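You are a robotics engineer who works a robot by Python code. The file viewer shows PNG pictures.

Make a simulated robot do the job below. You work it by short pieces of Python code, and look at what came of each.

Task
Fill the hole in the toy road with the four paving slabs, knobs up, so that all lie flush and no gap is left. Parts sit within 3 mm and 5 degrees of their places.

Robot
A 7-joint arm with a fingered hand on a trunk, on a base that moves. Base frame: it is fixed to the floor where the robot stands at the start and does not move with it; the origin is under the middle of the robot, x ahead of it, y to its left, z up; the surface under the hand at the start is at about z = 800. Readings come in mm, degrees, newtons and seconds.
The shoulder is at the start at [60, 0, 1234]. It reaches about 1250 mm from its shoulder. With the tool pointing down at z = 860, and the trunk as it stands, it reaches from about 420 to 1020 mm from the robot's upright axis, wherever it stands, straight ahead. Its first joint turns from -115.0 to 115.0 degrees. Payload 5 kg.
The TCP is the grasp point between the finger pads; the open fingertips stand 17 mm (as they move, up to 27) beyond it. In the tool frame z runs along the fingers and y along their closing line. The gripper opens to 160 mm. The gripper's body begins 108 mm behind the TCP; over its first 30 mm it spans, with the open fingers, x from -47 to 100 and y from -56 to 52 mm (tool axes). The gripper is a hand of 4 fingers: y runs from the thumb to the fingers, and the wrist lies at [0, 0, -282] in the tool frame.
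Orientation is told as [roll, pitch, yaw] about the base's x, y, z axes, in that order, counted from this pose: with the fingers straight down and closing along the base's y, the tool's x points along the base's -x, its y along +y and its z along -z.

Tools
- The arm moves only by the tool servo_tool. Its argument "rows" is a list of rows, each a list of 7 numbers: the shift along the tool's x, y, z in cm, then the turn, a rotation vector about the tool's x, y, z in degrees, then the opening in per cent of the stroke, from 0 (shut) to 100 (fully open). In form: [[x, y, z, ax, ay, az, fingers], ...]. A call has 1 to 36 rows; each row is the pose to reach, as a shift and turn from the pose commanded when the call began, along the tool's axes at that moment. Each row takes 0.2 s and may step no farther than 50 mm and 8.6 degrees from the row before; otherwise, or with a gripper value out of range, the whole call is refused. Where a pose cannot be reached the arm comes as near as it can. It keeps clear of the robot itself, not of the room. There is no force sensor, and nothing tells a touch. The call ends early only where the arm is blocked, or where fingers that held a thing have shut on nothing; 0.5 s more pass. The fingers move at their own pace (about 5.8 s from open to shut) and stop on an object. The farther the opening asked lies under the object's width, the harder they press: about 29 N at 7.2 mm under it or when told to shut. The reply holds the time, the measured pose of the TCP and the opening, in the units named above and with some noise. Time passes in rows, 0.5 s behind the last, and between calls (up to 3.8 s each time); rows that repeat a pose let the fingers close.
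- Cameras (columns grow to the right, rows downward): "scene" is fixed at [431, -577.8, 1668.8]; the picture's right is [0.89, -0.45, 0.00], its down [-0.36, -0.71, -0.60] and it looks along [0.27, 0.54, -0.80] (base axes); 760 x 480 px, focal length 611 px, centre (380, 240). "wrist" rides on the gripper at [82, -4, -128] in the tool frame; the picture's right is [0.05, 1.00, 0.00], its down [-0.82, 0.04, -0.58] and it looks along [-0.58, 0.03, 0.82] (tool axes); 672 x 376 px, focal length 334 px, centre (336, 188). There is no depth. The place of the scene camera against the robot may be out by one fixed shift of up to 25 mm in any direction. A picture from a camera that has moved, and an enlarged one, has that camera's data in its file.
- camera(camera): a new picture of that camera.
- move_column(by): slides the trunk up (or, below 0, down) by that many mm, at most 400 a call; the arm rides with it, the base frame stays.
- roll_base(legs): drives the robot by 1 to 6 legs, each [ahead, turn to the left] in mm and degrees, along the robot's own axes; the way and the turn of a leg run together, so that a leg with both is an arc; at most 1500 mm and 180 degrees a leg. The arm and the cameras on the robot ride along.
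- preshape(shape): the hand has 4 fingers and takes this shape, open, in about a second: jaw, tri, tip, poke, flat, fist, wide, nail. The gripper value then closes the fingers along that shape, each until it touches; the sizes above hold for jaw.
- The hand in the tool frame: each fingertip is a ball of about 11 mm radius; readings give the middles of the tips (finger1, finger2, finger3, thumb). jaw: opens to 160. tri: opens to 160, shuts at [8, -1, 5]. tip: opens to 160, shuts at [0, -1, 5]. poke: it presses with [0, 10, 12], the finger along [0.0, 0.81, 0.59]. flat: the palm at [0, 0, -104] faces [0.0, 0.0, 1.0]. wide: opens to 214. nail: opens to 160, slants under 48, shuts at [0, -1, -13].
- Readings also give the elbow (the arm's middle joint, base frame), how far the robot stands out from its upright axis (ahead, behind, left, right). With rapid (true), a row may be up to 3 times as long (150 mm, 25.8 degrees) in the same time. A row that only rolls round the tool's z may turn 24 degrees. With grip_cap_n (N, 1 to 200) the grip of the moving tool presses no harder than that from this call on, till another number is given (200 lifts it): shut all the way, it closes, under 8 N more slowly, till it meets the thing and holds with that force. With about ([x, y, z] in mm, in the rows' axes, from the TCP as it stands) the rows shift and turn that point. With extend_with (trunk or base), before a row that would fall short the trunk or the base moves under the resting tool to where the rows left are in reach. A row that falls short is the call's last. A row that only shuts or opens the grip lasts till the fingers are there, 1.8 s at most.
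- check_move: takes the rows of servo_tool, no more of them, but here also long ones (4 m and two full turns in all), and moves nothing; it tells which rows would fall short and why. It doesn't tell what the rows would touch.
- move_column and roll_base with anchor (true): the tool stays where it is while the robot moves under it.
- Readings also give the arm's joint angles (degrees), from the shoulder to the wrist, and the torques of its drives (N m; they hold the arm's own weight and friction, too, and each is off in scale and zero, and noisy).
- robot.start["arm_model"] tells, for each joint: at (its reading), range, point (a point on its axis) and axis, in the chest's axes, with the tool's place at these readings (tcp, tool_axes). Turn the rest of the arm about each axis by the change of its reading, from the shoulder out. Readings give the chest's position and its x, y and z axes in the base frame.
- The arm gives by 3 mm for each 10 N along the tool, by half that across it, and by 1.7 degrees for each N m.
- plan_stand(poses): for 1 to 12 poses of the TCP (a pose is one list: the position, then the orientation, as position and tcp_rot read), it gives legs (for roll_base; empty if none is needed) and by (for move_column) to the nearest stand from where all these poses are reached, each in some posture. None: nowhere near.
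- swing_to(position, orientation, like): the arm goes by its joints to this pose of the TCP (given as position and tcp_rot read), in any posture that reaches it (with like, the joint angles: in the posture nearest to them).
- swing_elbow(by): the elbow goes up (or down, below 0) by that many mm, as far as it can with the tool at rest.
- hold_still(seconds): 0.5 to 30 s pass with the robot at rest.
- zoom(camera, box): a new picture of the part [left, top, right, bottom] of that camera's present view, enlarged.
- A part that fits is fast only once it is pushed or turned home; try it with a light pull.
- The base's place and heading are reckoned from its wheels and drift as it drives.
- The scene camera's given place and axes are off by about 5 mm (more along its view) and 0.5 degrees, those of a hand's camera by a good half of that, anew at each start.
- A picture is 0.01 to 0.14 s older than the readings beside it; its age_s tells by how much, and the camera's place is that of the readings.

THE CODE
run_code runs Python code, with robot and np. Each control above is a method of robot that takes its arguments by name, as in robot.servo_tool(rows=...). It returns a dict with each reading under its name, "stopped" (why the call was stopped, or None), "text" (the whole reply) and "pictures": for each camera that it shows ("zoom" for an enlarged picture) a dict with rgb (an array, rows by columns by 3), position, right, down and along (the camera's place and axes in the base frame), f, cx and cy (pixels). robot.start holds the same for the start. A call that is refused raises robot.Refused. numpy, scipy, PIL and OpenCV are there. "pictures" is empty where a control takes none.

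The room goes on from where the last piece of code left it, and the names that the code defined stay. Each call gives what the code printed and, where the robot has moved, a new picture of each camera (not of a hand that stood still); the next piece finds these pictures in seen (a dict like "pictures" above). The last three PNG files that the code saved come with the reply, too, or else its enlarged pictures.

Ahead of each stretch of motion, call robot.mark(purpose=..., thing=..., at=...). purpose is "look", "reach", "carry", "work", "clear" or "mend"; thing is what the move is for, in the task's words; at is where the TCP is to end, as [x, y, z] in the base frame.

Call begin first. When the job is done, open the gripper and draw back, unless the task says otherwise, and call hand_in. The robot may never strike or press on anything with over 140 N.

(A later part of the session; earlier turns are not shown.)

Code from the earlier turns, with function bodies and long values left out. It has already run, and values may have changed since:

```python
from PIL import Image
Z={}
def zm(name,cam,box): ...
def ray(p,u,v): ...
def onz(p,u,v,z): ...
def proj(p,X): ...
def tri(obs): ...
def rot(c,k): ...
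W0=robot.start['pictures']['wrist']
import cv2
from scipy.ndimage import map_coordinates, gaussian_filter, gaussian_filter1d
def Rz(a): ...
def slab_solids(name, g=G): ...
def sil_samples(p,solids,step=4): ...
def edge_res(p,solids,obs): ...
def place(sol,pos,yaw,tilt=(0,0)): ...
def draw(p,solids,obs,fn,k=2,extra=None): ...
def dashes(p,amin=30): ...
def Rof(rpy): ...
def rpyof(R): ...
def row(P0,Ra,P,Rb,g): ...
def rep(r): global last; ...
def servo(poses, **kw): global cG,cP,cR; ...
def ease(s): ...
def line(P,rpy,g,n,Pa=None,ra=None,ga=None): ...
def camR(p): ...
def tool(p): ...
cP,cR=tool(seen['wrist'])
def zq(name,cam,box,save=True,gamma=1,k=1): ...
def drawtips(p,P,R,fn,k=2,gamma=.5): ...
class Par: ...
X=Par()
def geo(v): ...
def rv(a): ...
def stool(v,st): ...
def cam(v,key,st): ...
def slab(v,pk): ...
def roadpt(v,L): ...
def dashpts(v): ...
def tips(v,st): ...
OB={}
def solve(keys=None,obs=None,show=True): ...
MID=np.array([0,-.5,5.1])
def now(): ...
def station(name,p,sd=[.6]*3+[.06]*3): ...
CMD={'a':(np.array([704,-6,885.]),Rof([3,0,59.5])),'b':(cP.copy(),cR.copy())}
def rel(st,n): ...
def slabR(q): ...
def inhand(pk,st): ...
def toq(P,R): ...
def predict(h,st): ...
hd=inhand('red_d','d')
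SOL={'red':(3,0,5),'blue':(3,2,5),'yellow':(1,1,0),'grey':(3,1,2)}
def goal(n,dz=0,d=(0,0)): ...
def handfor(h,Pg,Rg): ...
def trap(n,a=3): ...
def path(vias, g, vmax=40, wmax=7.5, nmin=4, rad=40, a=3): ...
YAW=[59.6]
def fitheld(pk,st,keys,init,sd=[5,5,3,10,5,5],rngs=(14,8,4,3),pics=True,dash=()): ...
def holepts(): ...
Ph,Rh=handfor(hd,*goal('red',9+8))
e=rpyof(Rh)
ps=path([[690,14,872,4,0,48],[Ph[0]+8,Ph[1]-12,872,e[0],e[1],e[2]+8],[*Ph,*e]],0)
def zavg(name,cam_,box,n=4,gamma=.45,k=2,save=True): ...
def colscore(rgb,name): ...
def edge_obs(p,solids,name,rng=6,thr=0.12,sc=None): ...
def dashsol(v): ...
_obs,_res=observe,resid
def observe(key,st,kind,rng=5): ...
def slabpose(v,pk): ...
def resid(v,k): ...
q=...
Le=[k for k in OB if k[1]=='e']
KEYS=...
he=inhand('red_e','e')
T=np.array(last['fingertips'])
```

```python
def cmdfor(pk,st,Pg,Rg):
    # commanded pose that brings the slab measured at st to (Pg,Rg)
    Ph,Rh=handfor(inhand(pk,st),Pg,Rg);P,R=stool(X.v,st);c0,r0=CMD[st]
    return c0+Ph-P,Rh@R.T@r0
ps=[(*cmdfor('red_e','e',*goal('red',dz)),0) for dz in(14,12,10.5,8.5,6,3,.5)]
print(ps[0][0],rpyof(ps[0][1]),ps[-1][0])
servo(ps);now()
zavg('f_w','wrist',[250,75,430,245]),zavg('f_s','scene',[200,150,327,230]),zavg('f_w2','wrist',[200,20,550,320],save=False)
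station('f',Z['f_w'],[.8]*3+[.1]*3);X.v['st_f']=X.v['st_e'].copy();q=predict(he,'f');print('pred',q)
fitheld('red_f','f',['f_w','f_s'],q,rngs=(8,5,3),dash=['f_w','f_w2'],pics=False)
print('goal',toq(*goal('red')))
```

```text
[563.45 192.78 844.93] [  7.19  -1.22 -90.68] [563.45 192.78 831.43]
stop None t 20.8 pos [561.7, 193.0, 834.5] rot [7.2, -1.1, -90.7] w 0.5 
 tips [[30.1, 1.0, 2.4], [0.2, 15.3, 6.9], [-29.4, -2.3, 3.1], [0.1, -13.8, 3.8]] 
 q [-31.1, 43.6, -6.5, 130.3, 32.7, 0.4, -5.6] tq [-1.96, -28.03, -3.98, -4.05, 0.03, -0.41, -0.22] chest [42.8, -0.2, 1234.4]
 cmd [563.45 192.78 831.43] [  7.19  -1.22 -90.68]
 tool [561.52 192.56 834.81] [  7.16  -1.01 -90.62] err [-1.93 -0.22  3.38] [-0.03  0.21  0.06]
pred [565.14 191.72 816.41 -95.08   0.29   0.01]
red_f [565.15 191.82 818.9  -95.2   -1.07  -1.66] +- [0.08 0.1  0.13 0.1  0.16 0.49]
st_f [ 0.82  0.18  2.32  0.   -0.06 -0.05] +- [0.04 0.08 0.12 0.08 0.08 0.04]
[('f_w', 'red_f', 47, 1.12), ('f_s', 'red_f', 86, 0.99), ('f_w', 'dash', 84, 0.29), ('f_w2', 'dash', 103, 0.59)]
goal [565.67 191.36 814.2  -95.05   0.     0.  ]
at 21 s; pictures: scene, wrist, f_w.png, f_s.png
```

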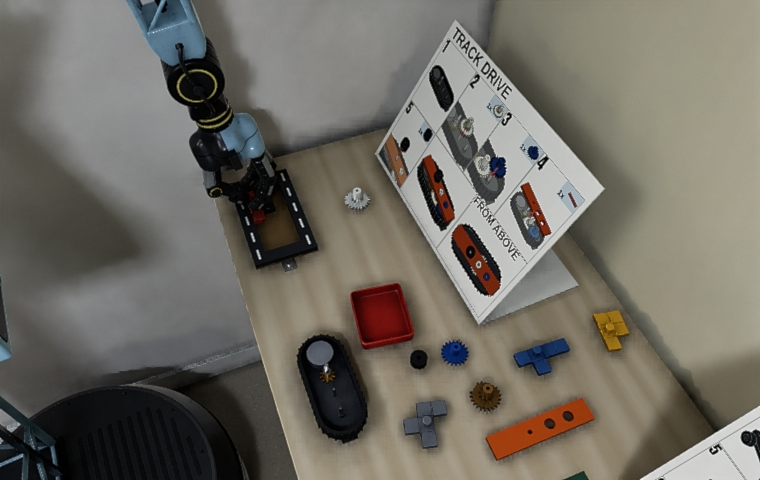

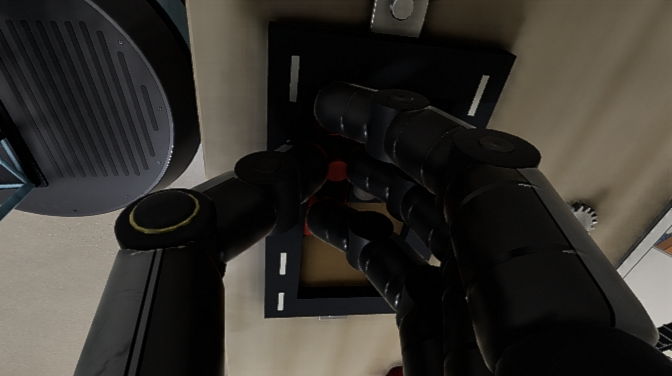

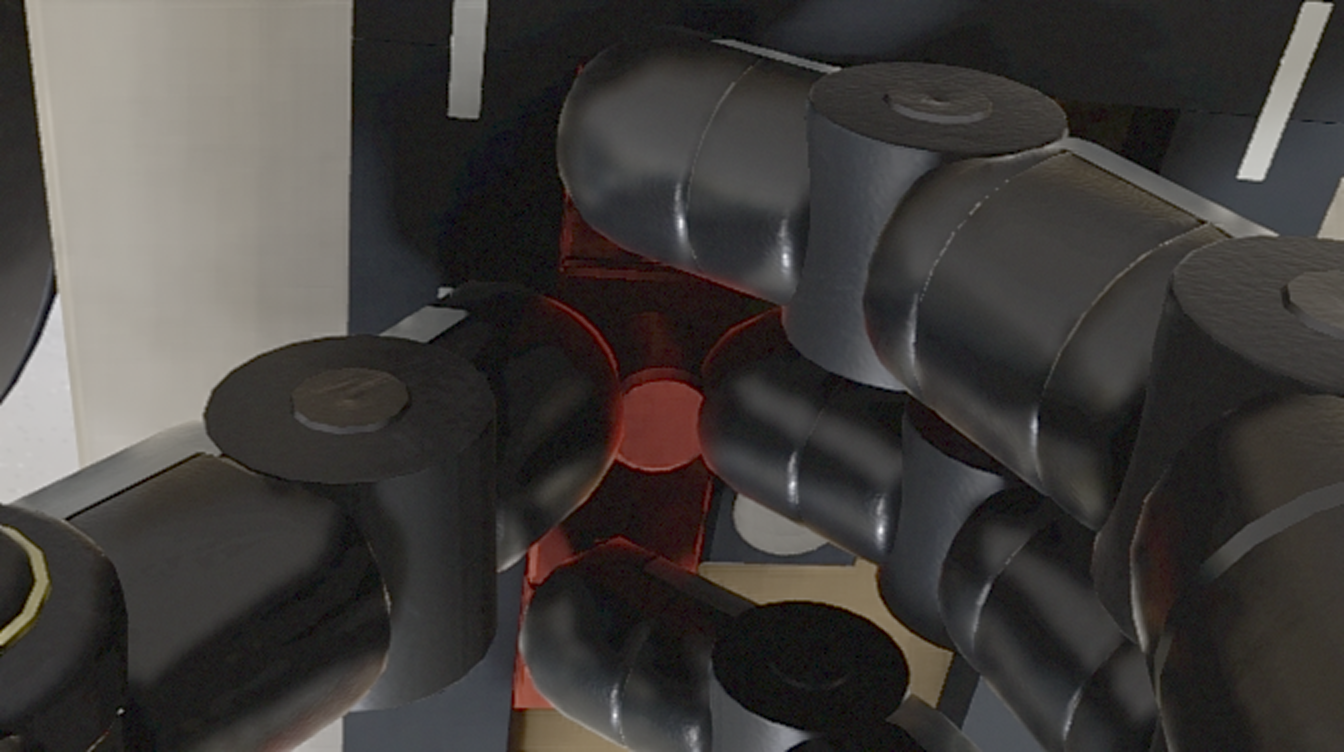

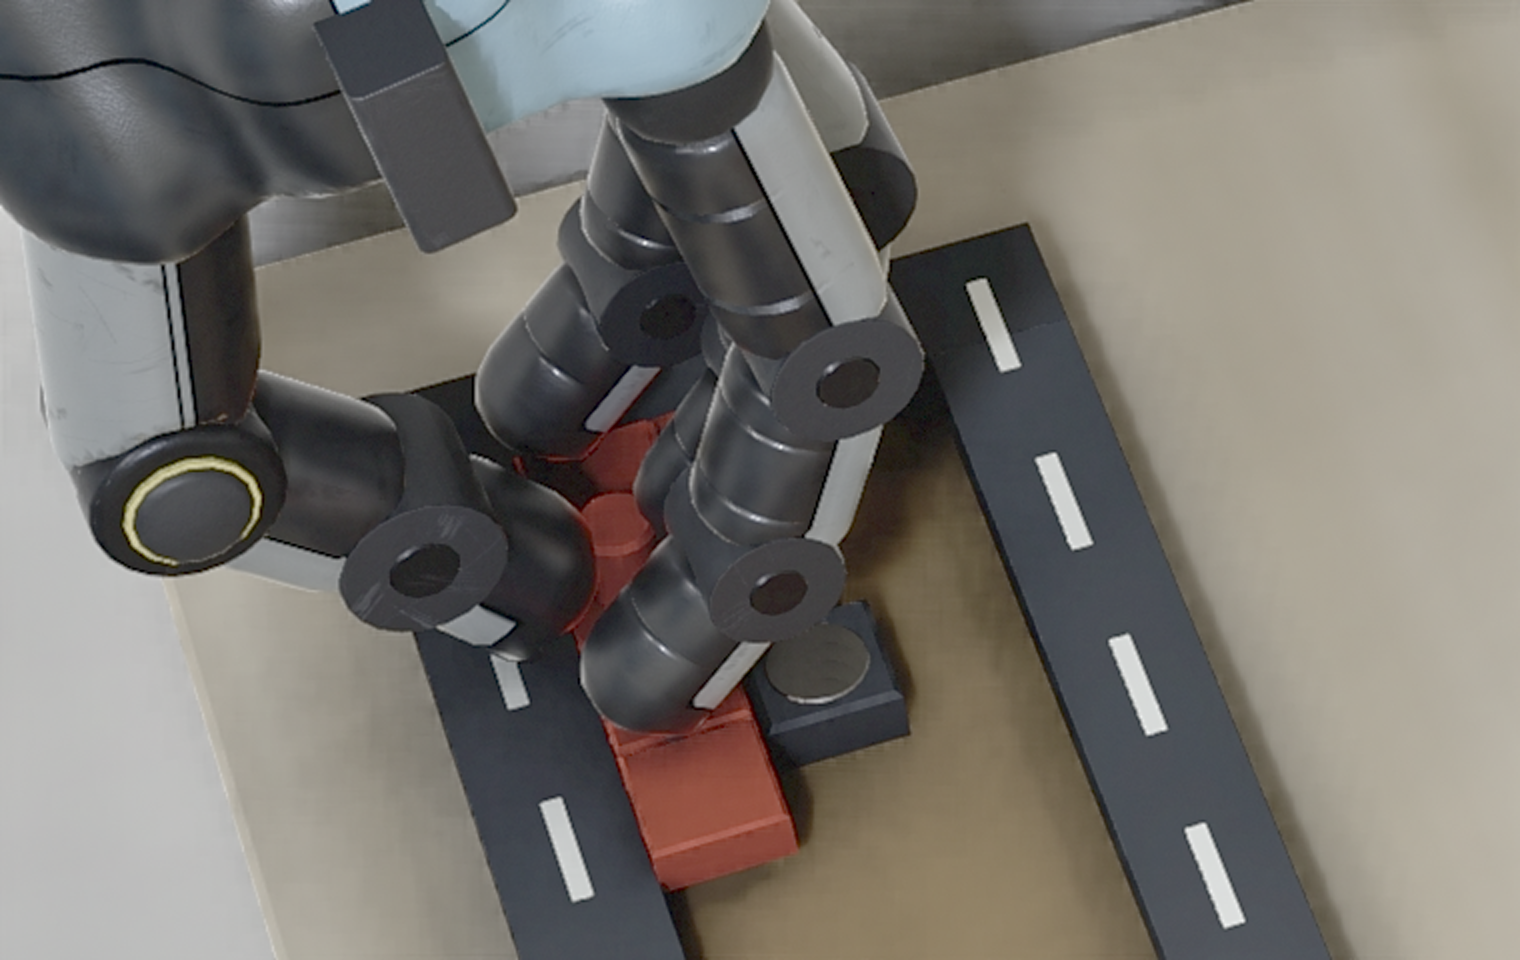

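```python
robot.mark(purpose='clear',thing='red paving slab',at=[563,193,860])
P1=cP+[0,0,3.5]
servo([(P1,cR,24),(P1,cR,24),(P1+[0,0,4],cR,26),(P1+[0,0,14],cR,28),(P1+[0,0,25],cR,28)]);now()
zavg('g_w','wrist',[220,30,480,245]),zavg('g_s','scene',[200,150,327,230])
station('g',Z['g_w'],[.8]*3+[.1]*3);X.v['st_g']=X.v['st_e'].copy()
fitheld('red_g','g',['g_w','g_s'],toq(*goal('red')),rngs=(8,5,3),dash=['g_w'],pics=False)
print('goal',toq(*goal('red')))
```

```text
stop None t 22.3 pos [562.0, 194.0, 860.5] rot [7.5, -1.2, -90.7] w 30.2 
 tips [[30.3, 22.4, 6.1], [-0.3, 26.0, 5.7], [-30.3, 22.6, 6.1], [-0.2, -28.3, 4.2]] 
 q [-33.7, 40.5, -9.4, 131.2, 32.6, 3.0, -5.1] tq [-2.11, -32.19, -4.32, -3.55, 0.14, 0.2, -0.13] chest [42.8, 0.5, 1233.6]
 cmd [563.45 192.78 859.93] [  7.19  -1.22 -90.68]
 tool [562.2  193.24 859.53] [  7.37  -1.05 -90.73] err [-1.25  0.46 -0.39] [ 0.18  0.17 -0.05]
red_g [565.98 189.27 813.21 -95.84   0.17  -0.73] +- [0.05 0.09 0.12 0.07 0.13 0.35]
st_g [ 0.39 -0.18  0.49  0.04  0.08 -0.06] +- [0.08 0.12 0.16 0.09 0.09 0.04]
[('g_w', 'red_g', 110, 1.26), ('g_s', 'red_g', 146, 0.54), ('g_w', 'dash', 133, 0.47)]
goal [565.67 191.36 814.2  -95.05   0.     0.  ]
at 22 s; pictures: scene, wrist, g_w.png, g_s.png
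```

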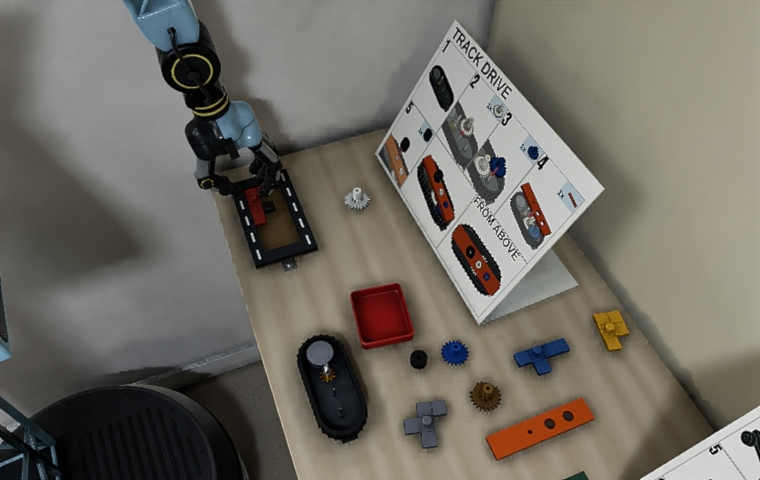

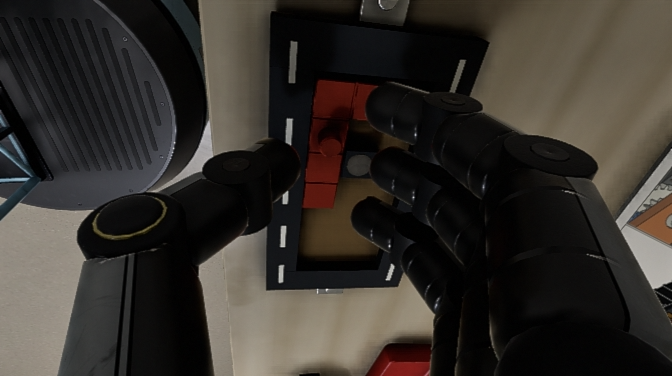

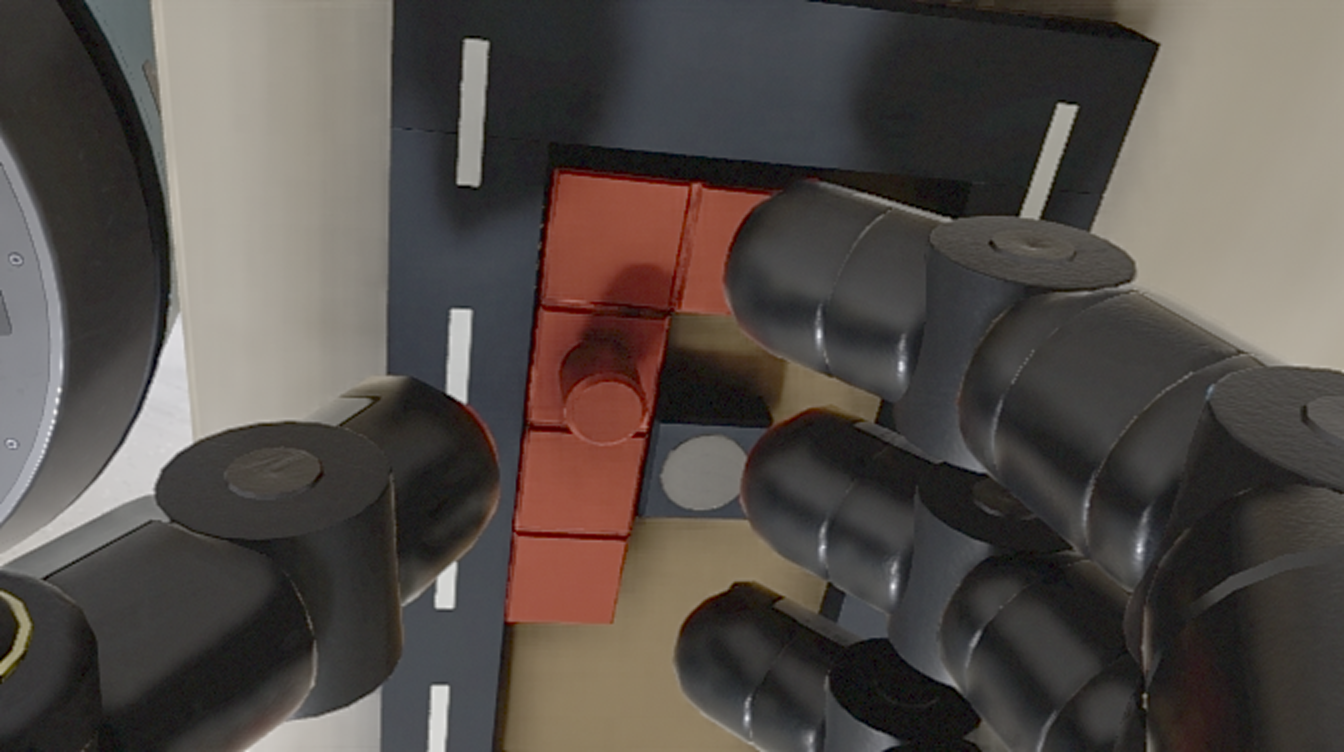

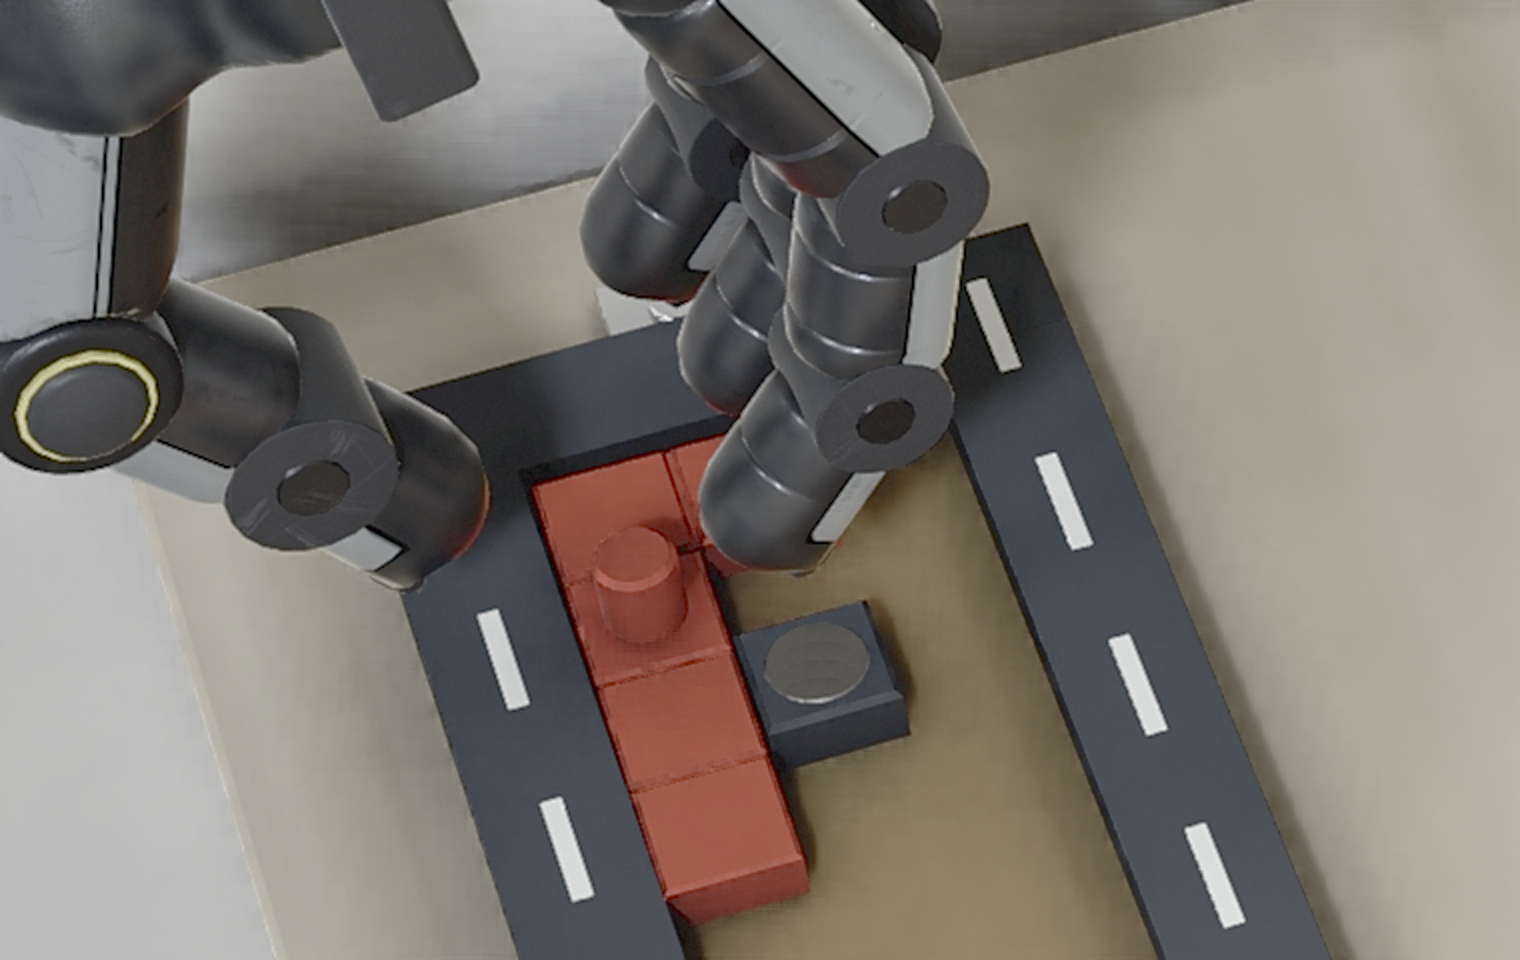

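```python
for k in list(OB):
    if k[1] in('f',) or k[2]=='red_g': OB.pop(k)
def grasp_pose(n,yaw,roll=3.2,h=13.0):
    Rg=Rof([roll,0,yaw]);K=np.array([*X.v[n][:2],X.v['zt'][0]+9+h]);return K-Rg@MID,Rg
MID=np.array([0,-.7,4.9])
Pg,Rg=grasp_pose('grey',32);print(Pg)
robot.mark(purpose='reach',thing='grey paving slab',at=[float(x) for x in Pg])
YAW[0]=rpyof(cR)[2]
ps=path([[568,170,905,6,0,-82],[Pg[0]-3,Pg[1]+15,905,3.2,0,27],[*(Pg+[0,0,18]),3.2,0,32]],26);print(len(ps))
servo(ps);now()
zavg('h_w','wrist',[200,40,480,240],n=2),zavg('h_s','scene',[360,380,487,460],n=2)
station('h',Z['h_w'],[.7]*3+[.08]*3)
L=[('h_w','h','grey'),('h_w','h','tips')]
for rng in(12,6,3):
    for k in L: observe(*k,min(rng,6) if k[2]=='tips' else rng)
    solve(['st_h','tp_h'],L,show=rng==3)
rel('h','grey');draw(cam(X.v,'h_w','h'),slab(X.v,'grey'),OB[L[0]],'h_w.png')
```

```text
[ 647.61 -317.45  828.93]
20
stop None t 26.8 pos [645.5, -317.2, 845.5] rot [3.4, -0.3, 32.1] w 26.0 
 tips [[30.3, 22.4, 6.1], [-0.2, 24.4, 5.8], [-30.3, 24.1, 6.5], [-0.3, -24.4, 4.0]] 
 q [48.4, 52.2, 22.5, 105.2, -31.5, 31.7, -127.8] tq [-3.24, -39.66, 3.07, -6.75, 0.17, 0.4, -0.22] chest [41.9, -0.7, 1234.1]
 cmd [ 647.61 -317.45  846.93] [ 3.2  0.  32. ]
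 tool [ 647.34 -318.73  845.35] [ 3.2  -0.22 32.05] err [-0.27 -1.28 -1.58] [-0.   -0.22  0.05]
st_h [ 0.38 -0.36 -0.89  0.01 -0.02 -0.11] +- [0.09 0.08 0.2  0.08 0.08 0.06]
tp_h [ 23.18  23.79  23.84 -24.5    6.08   3.97] +- [0.11 0.11 0.11 0.34 0.2  0.49]
[('h_w', 'grey', 162, 0.59), ('h_w', 'tips', 51, 0.28)]
tool [ 647.4  -318.07  845.29] [ 3.3  -0.28 31.96] minus cmd [-0.21 -0.62 -1.65]
tips rel. knob foot
 [[-38.31   3.81  29.54]
 [-13.18  20.2   29.72]
 [ 12.25  36.12  29.87]
 [ 12.41 -20.8   29.04]] mid [-0.38 -0.3  29.38]
at 27 s; pictures: scene, wrist, h_s.png, h_w.png
```

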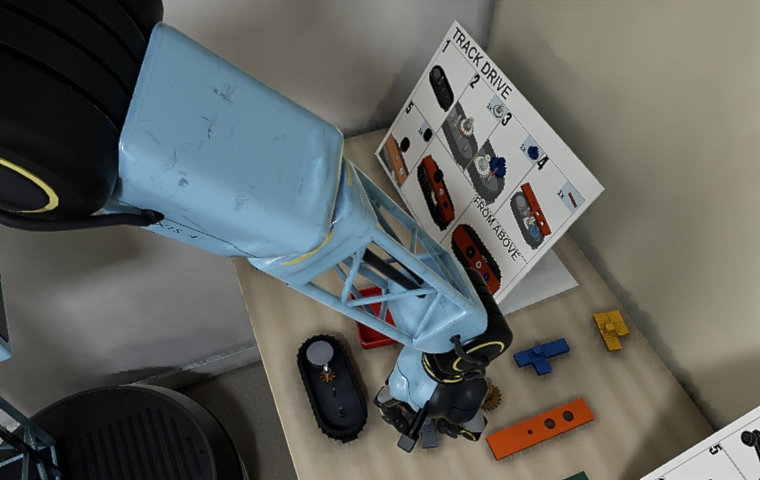

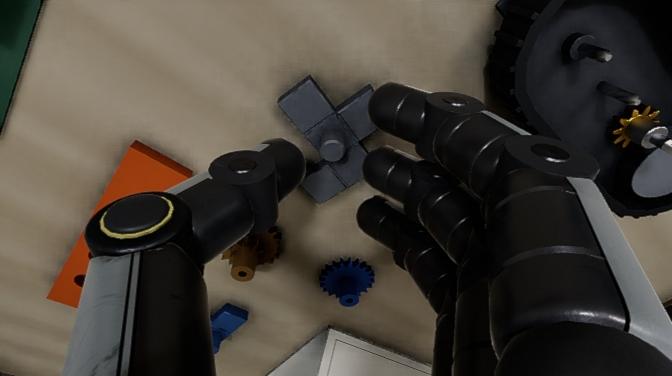

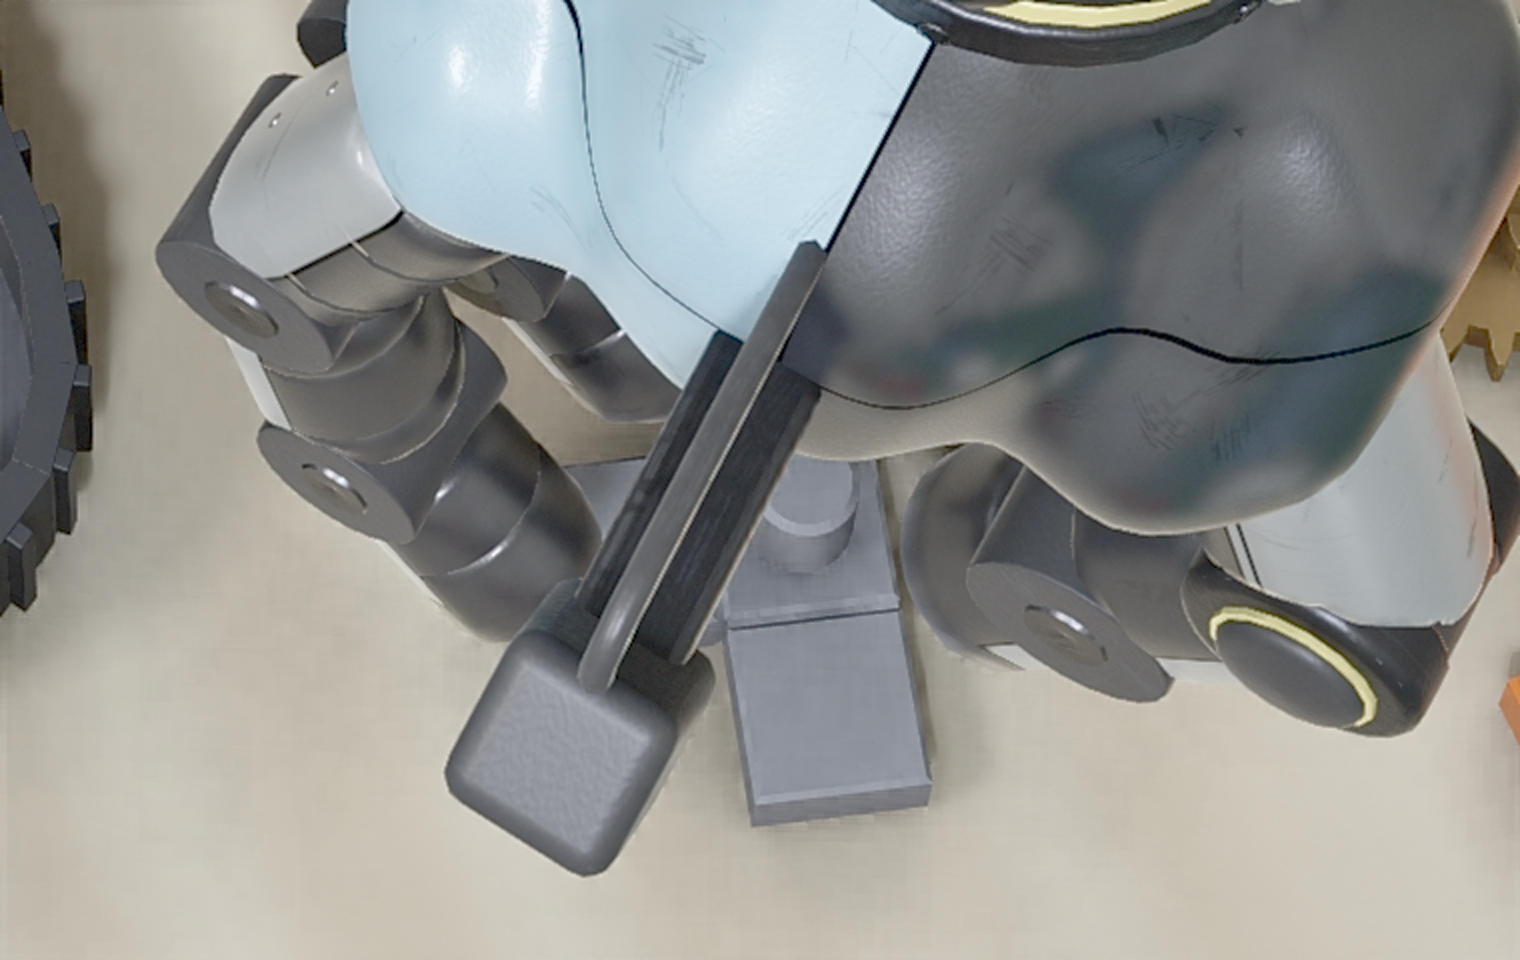

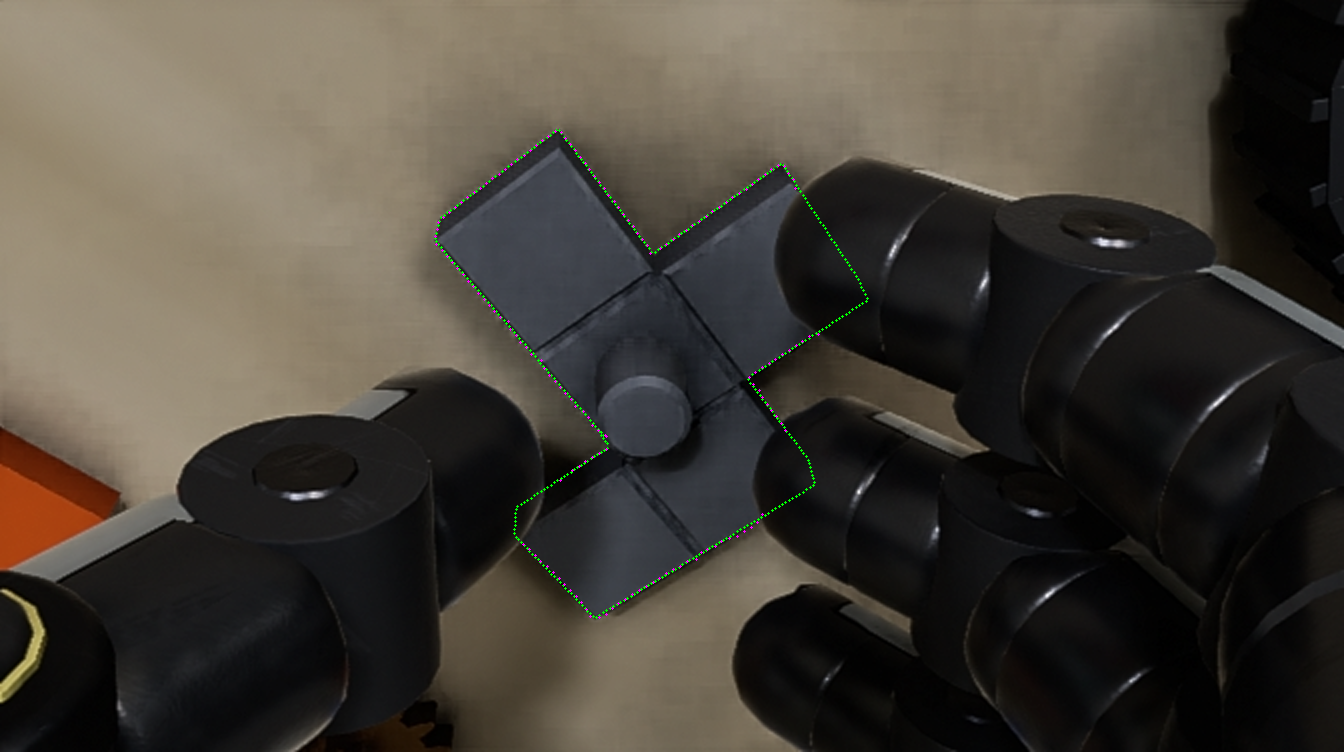

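```python
Pg=cP+[.4,.3,-16.4];e=rpyof(cR)
servo(line(Pg,e,22,4)+[(Pg,cR,9),(Pg,cR,9)],grip_cap_n=10);now()
zavg('i_w','wrist',[220,70,460,250],n=2)
station('i',Z['i_w'],[.7]*3+[.08]*3)
q=X.v['grey'];fitheld('grey_i','i',['i_w'],[q[0],q[1],811,q[2],0,0],rngs=(10,5,3),pics=False)
hi=inhand('grey_i','i');print(hi);print('tips in slab frame\n',(np.array(last['fingertips'])-hi[0])@hi[1])
```

```text
stop None t 29.4 pos [646.1, -316.7, 829.7] rot [3.2, -0.2, 31.9] w 10.4 
 tips [[29.4, 12.0, 4.5], [-0.1, 18.4, 6.2], [-30.5, 12.0, 4.7], [-0.7, -14.7, 3.3]] 
 q [47.7, 53.7, 21.7, 104.8, -32.1, 30.5, -127.2] tq [-2.09, -40.05, 3.05, -7.22, 0.22, 0.57, -0.25] chest [42.2, -0.8, 1234.1]
 cmd [ 648.01 -317.15  830.53] [ 3.2  0.  32. ]
 tool [ 648.8  -319.04  829.94] [ 3.18 -0.28 31.93] err [ 0.79 -1.89 -0.6 ] [-0.02 -0.28 -0.07]
grey_i [ 645.98 -316.15  812.39  -20.34   -0.7    -0.03] +- [0.71 0.7  0.75 0.14 0.58 0.32]
st_i [ 0.04 -0.03 -0.08  0.   -0.    0.  ] +- [0.69 0.69 0.68 0.08 0.08 0.08]
[('i_w', 'grey_i', 101, 0.53)]
(array([ 0.85,  1.13, 17.8 ]), array([[-0.61, -0.79, -0.01],
       [-0.79,  0.61,  0.07],
       [-0.05,  0.05, -1.  ]]))
tips in slab frame
 [[-25.44 -16.59  13.69]
 [-12.51  10.73  12.72]
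 [ 11.22  30.78  14.11]
 [ 14.12  -9.14  13.43]]
at 29 s; pictures: scene, wrist, i_w.png
```

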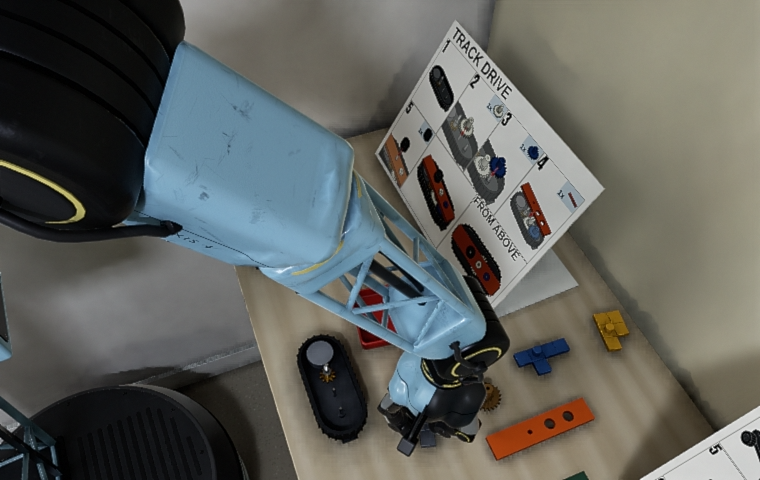

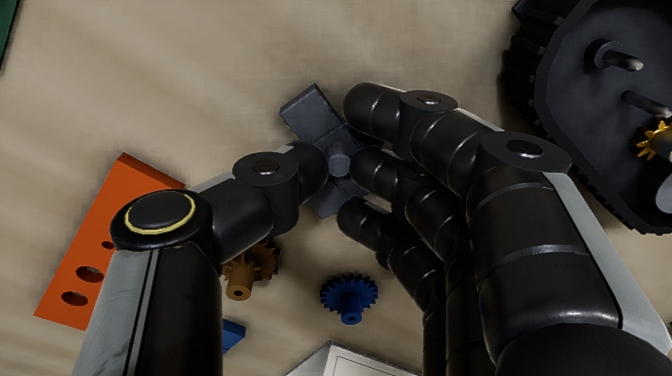

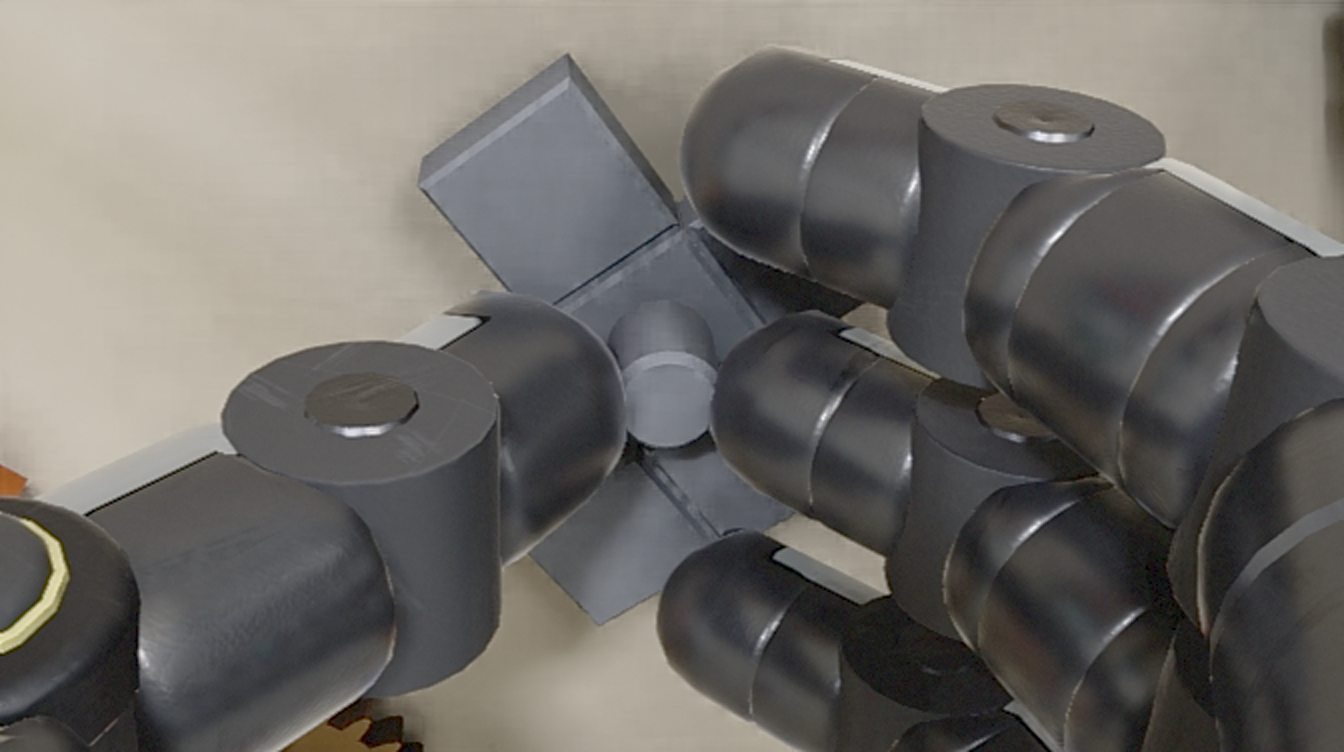

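```python
Ph,Rh=handfor(hi,*goal('grey'));print(Ph,rpyof(Rh))
robot.mark(purpose='carry',thing='grey paving slab',at=[float(x) for x in Ph])
servo(line(cP+[0,0,22],rpyof(cR),9,4));now()
zavg('j_w','wrist',[220,70,460,250],n=2)
station('j',Z['j_w'],[.7]*3+[.08]*3)
fitheld('grey_j','j',['j_w'],predict(hi,'j'),rngs=(10,5,3),pics=False)
hj=inhand('grey_j','j');print(hj);print('tips in slab frame\n',(np.array(last['fingertips'])-hj[0])@hj[1])
c=cam(X.v,'full','0');Z['w0']=W0;cw=cam(X.v,'w0','0')
print('tray rim',tri([(c,399,285),(cw,254,127)]),tri([(c,352,293),(cw,266,52)]))
```

```text
[580.7  121.53 831.89] [  3.8   -0.58 -42.8 ]
stop None t 30.7 pos [648.2, -317.5, 851.8] rot [3.4, -0.5, 31.9] w 9.8 
 tips [[29.7, 14.1, 6.3], [0.5, 17.0, 6.0], [-29.8, 13.2, 5.6], [0.0, -17.5, 3.9]] 
 q [48.4, 51.7, 22.8, 105.3, -31.3, 32.1, -127.7] tq [-2.27, -40.43, 3.08, -6.29, 0.34, 0.48, -0.32] chest [42.2, -0.8, 1234.1]
 cmd [ 648.01 -317.15  852.53] [ 3.2  0.  32. ]
 tool [ 649.91 -317.02  852.31] [ 3.12 -0.34 31.89] err [ 1.89  0.13 -0.23] [-0.08 -0.34 -0.11]
grey_j [ 646.5  -316.06  833.42  -19.8     2.58    4.31] +- [0.71 0.7  0.73 0.14 0.51 0.28]
st_j [ 0.01  0.01  0.06 -0.   -0.   -0.  ] +- [0.69 0.69 0.68 0.08 0.08 0.08]
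[('j_w', 'grey_j', 113, 0.67)]
(array([ 1.27,  0.96, 19.02]), array([[-0.62, -0.79, -0.05],
       [-0.79,  0.62, -0.02],
       [ 0.05,  0.02, -1.  ]]))
tips in slab frame
 [[-28.46 -14.5   11.08]
 [-12.72  10.21  12.7 ]
 [  8.96  31.64  14.61]
 [ 14.58 -10.79  15.55]]
tray rim (array([720.39, -91.98, 813.73]), [np.float64(0.15308772878809698), np.float64(0.15308772878805751)]) (array([641.14, -72.96, 815.89]), [np.float64(2.1534828078070265), np.float64(2.1534828078067774)])
at 31 s; pictures: scene, wrist, j_w.png
```

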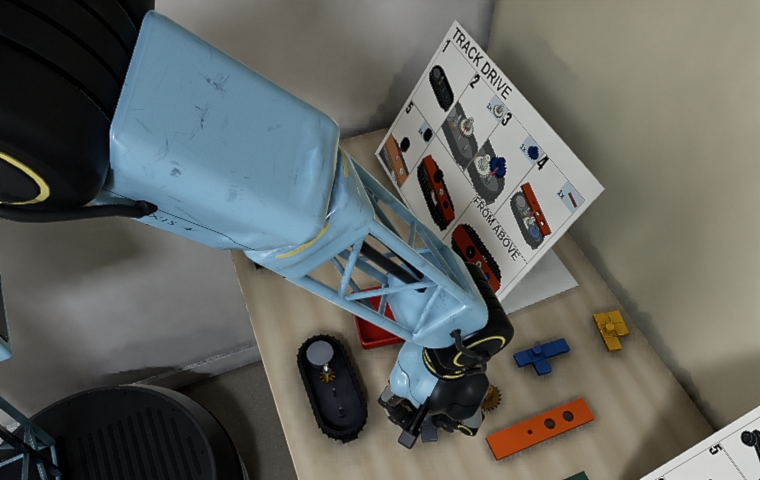

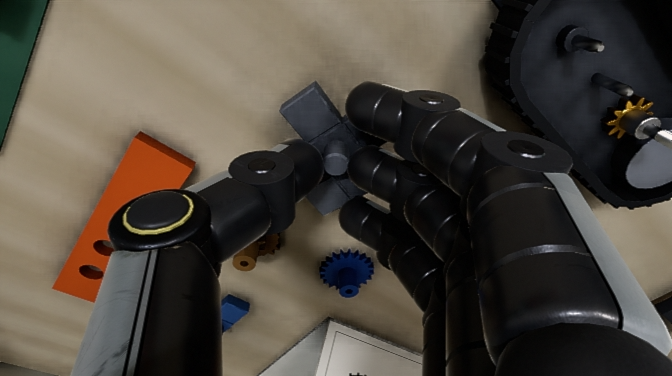

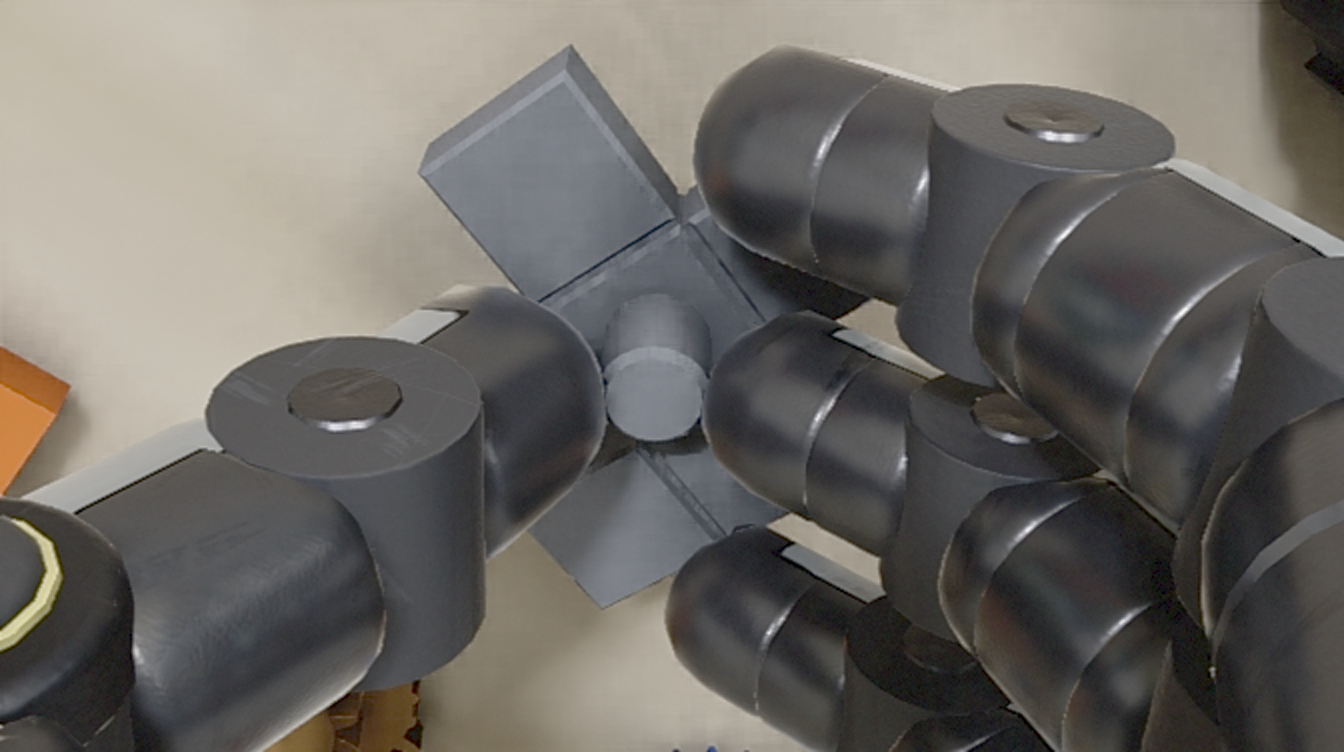

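```python
Ph,Rh=handfor(hj,*goal('grey',9+7,(0,-2.5)));e=rpyof(Rh);print(Ph,e)
YAW[0]=32
ps=path([[648,-300,882,3.2,0,29],[Ph[0]+25,Ph[1]-150,880,e[0],e[1],e[2]+25],[Ph[0]+1,Ph[1]-8,865,e[0],e[1],e[2]+2],[*Ph,*e]],9,vmax=36);print(len(ps))
servo(ps);now()
zavg('k_w','wrist',[220,70,460,250],n=3),zavg('k_s','scene',[212,180,339,260],n=3),zavg('k_w2','wrist',[100,0,600,330],n=2)
station('k',Z['k_w'],[.8]*3+[.1]*3);q=predict(hj,'k');print('pred',q)
fitheld('grey_k','k',['k_w','k_s'],q,dash=['k_w','k_w2'],pics=False)
hk=inhand('grey_k','k');print('goal',toq(*goal('grey')),hk);print('tips in slab frame\n',(np.array(last['fingertips'])-hk[0])@hk[1])
```

```text
[581.44 120.53 849.28] [ -1.21  -2.71 -43.23]
16
stop None t 34.3 pos [579.3, 121.9, 848.2] rot [-0.9, -2.7, -43.0] w 7.9 
 tips [[29.7, 14.1, 6.3], [0.4, 17.3, 6.7], [-30.0, 15.3, 5.4], [-0.7, -16.8, 4.9]] 
 q [-21.1, 42.1, -5.8, 128.0, 6.5, 9.5, -36.6] tq [-2.73, -34.16, -3.74, -4.4, 0.11, 0.36, -0.25] chest [43.1, -0.3, 1234.3]
 cmd [581.44 120.53 849.28] [ -1.21  -2.71 -43.23]
 tool [581.03 120.6  849.  ] [ -1.07  -2.67 -43.14] err [-0.41  0.07 -0.27] [0.14 0.04 0.09]
pred [580.96 121.61 829.87 -94.88   0.18  -0.13]
grey_k [581.03 121.35 828.84 -94.25   1.25   1.63] +- [0.05 0.07 0.09 0.12 0.22 0.21]
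st_k [ 0.48 -0.23  0.49 -0.23  0.04  0.18] +- [0.05 0.09 0.11 0.06 0.08 0.04]
[('k_w', 'grey_k', 66, 0.8), ('k_s', 'grey_k', 97, 0.58), ('k_w', 'dash', 128, 0.29), ('k_w2', 'dash', 138, 0.28)]
goal [581.78 123.68 814.2  -95.05   0.     0.  ] (array([ 1.66,  0.76, 20.52]), array([[-0.62, -0.78, -0.08],
       [-0.78,  0.63, -0.02],
       [ 0.07,  0.06, -1.  ]]))
tips in slab frame
 [[-28.8  -14.26  11.57]
 [-13.04  10.56  13.59]
 [  7.35  32.9   17.5 ]
 [ 14.13 -10.01  16.06]]
at 34 s; pictures: scene, wrist, k_w.png, k_s.png, k_w2.png
```

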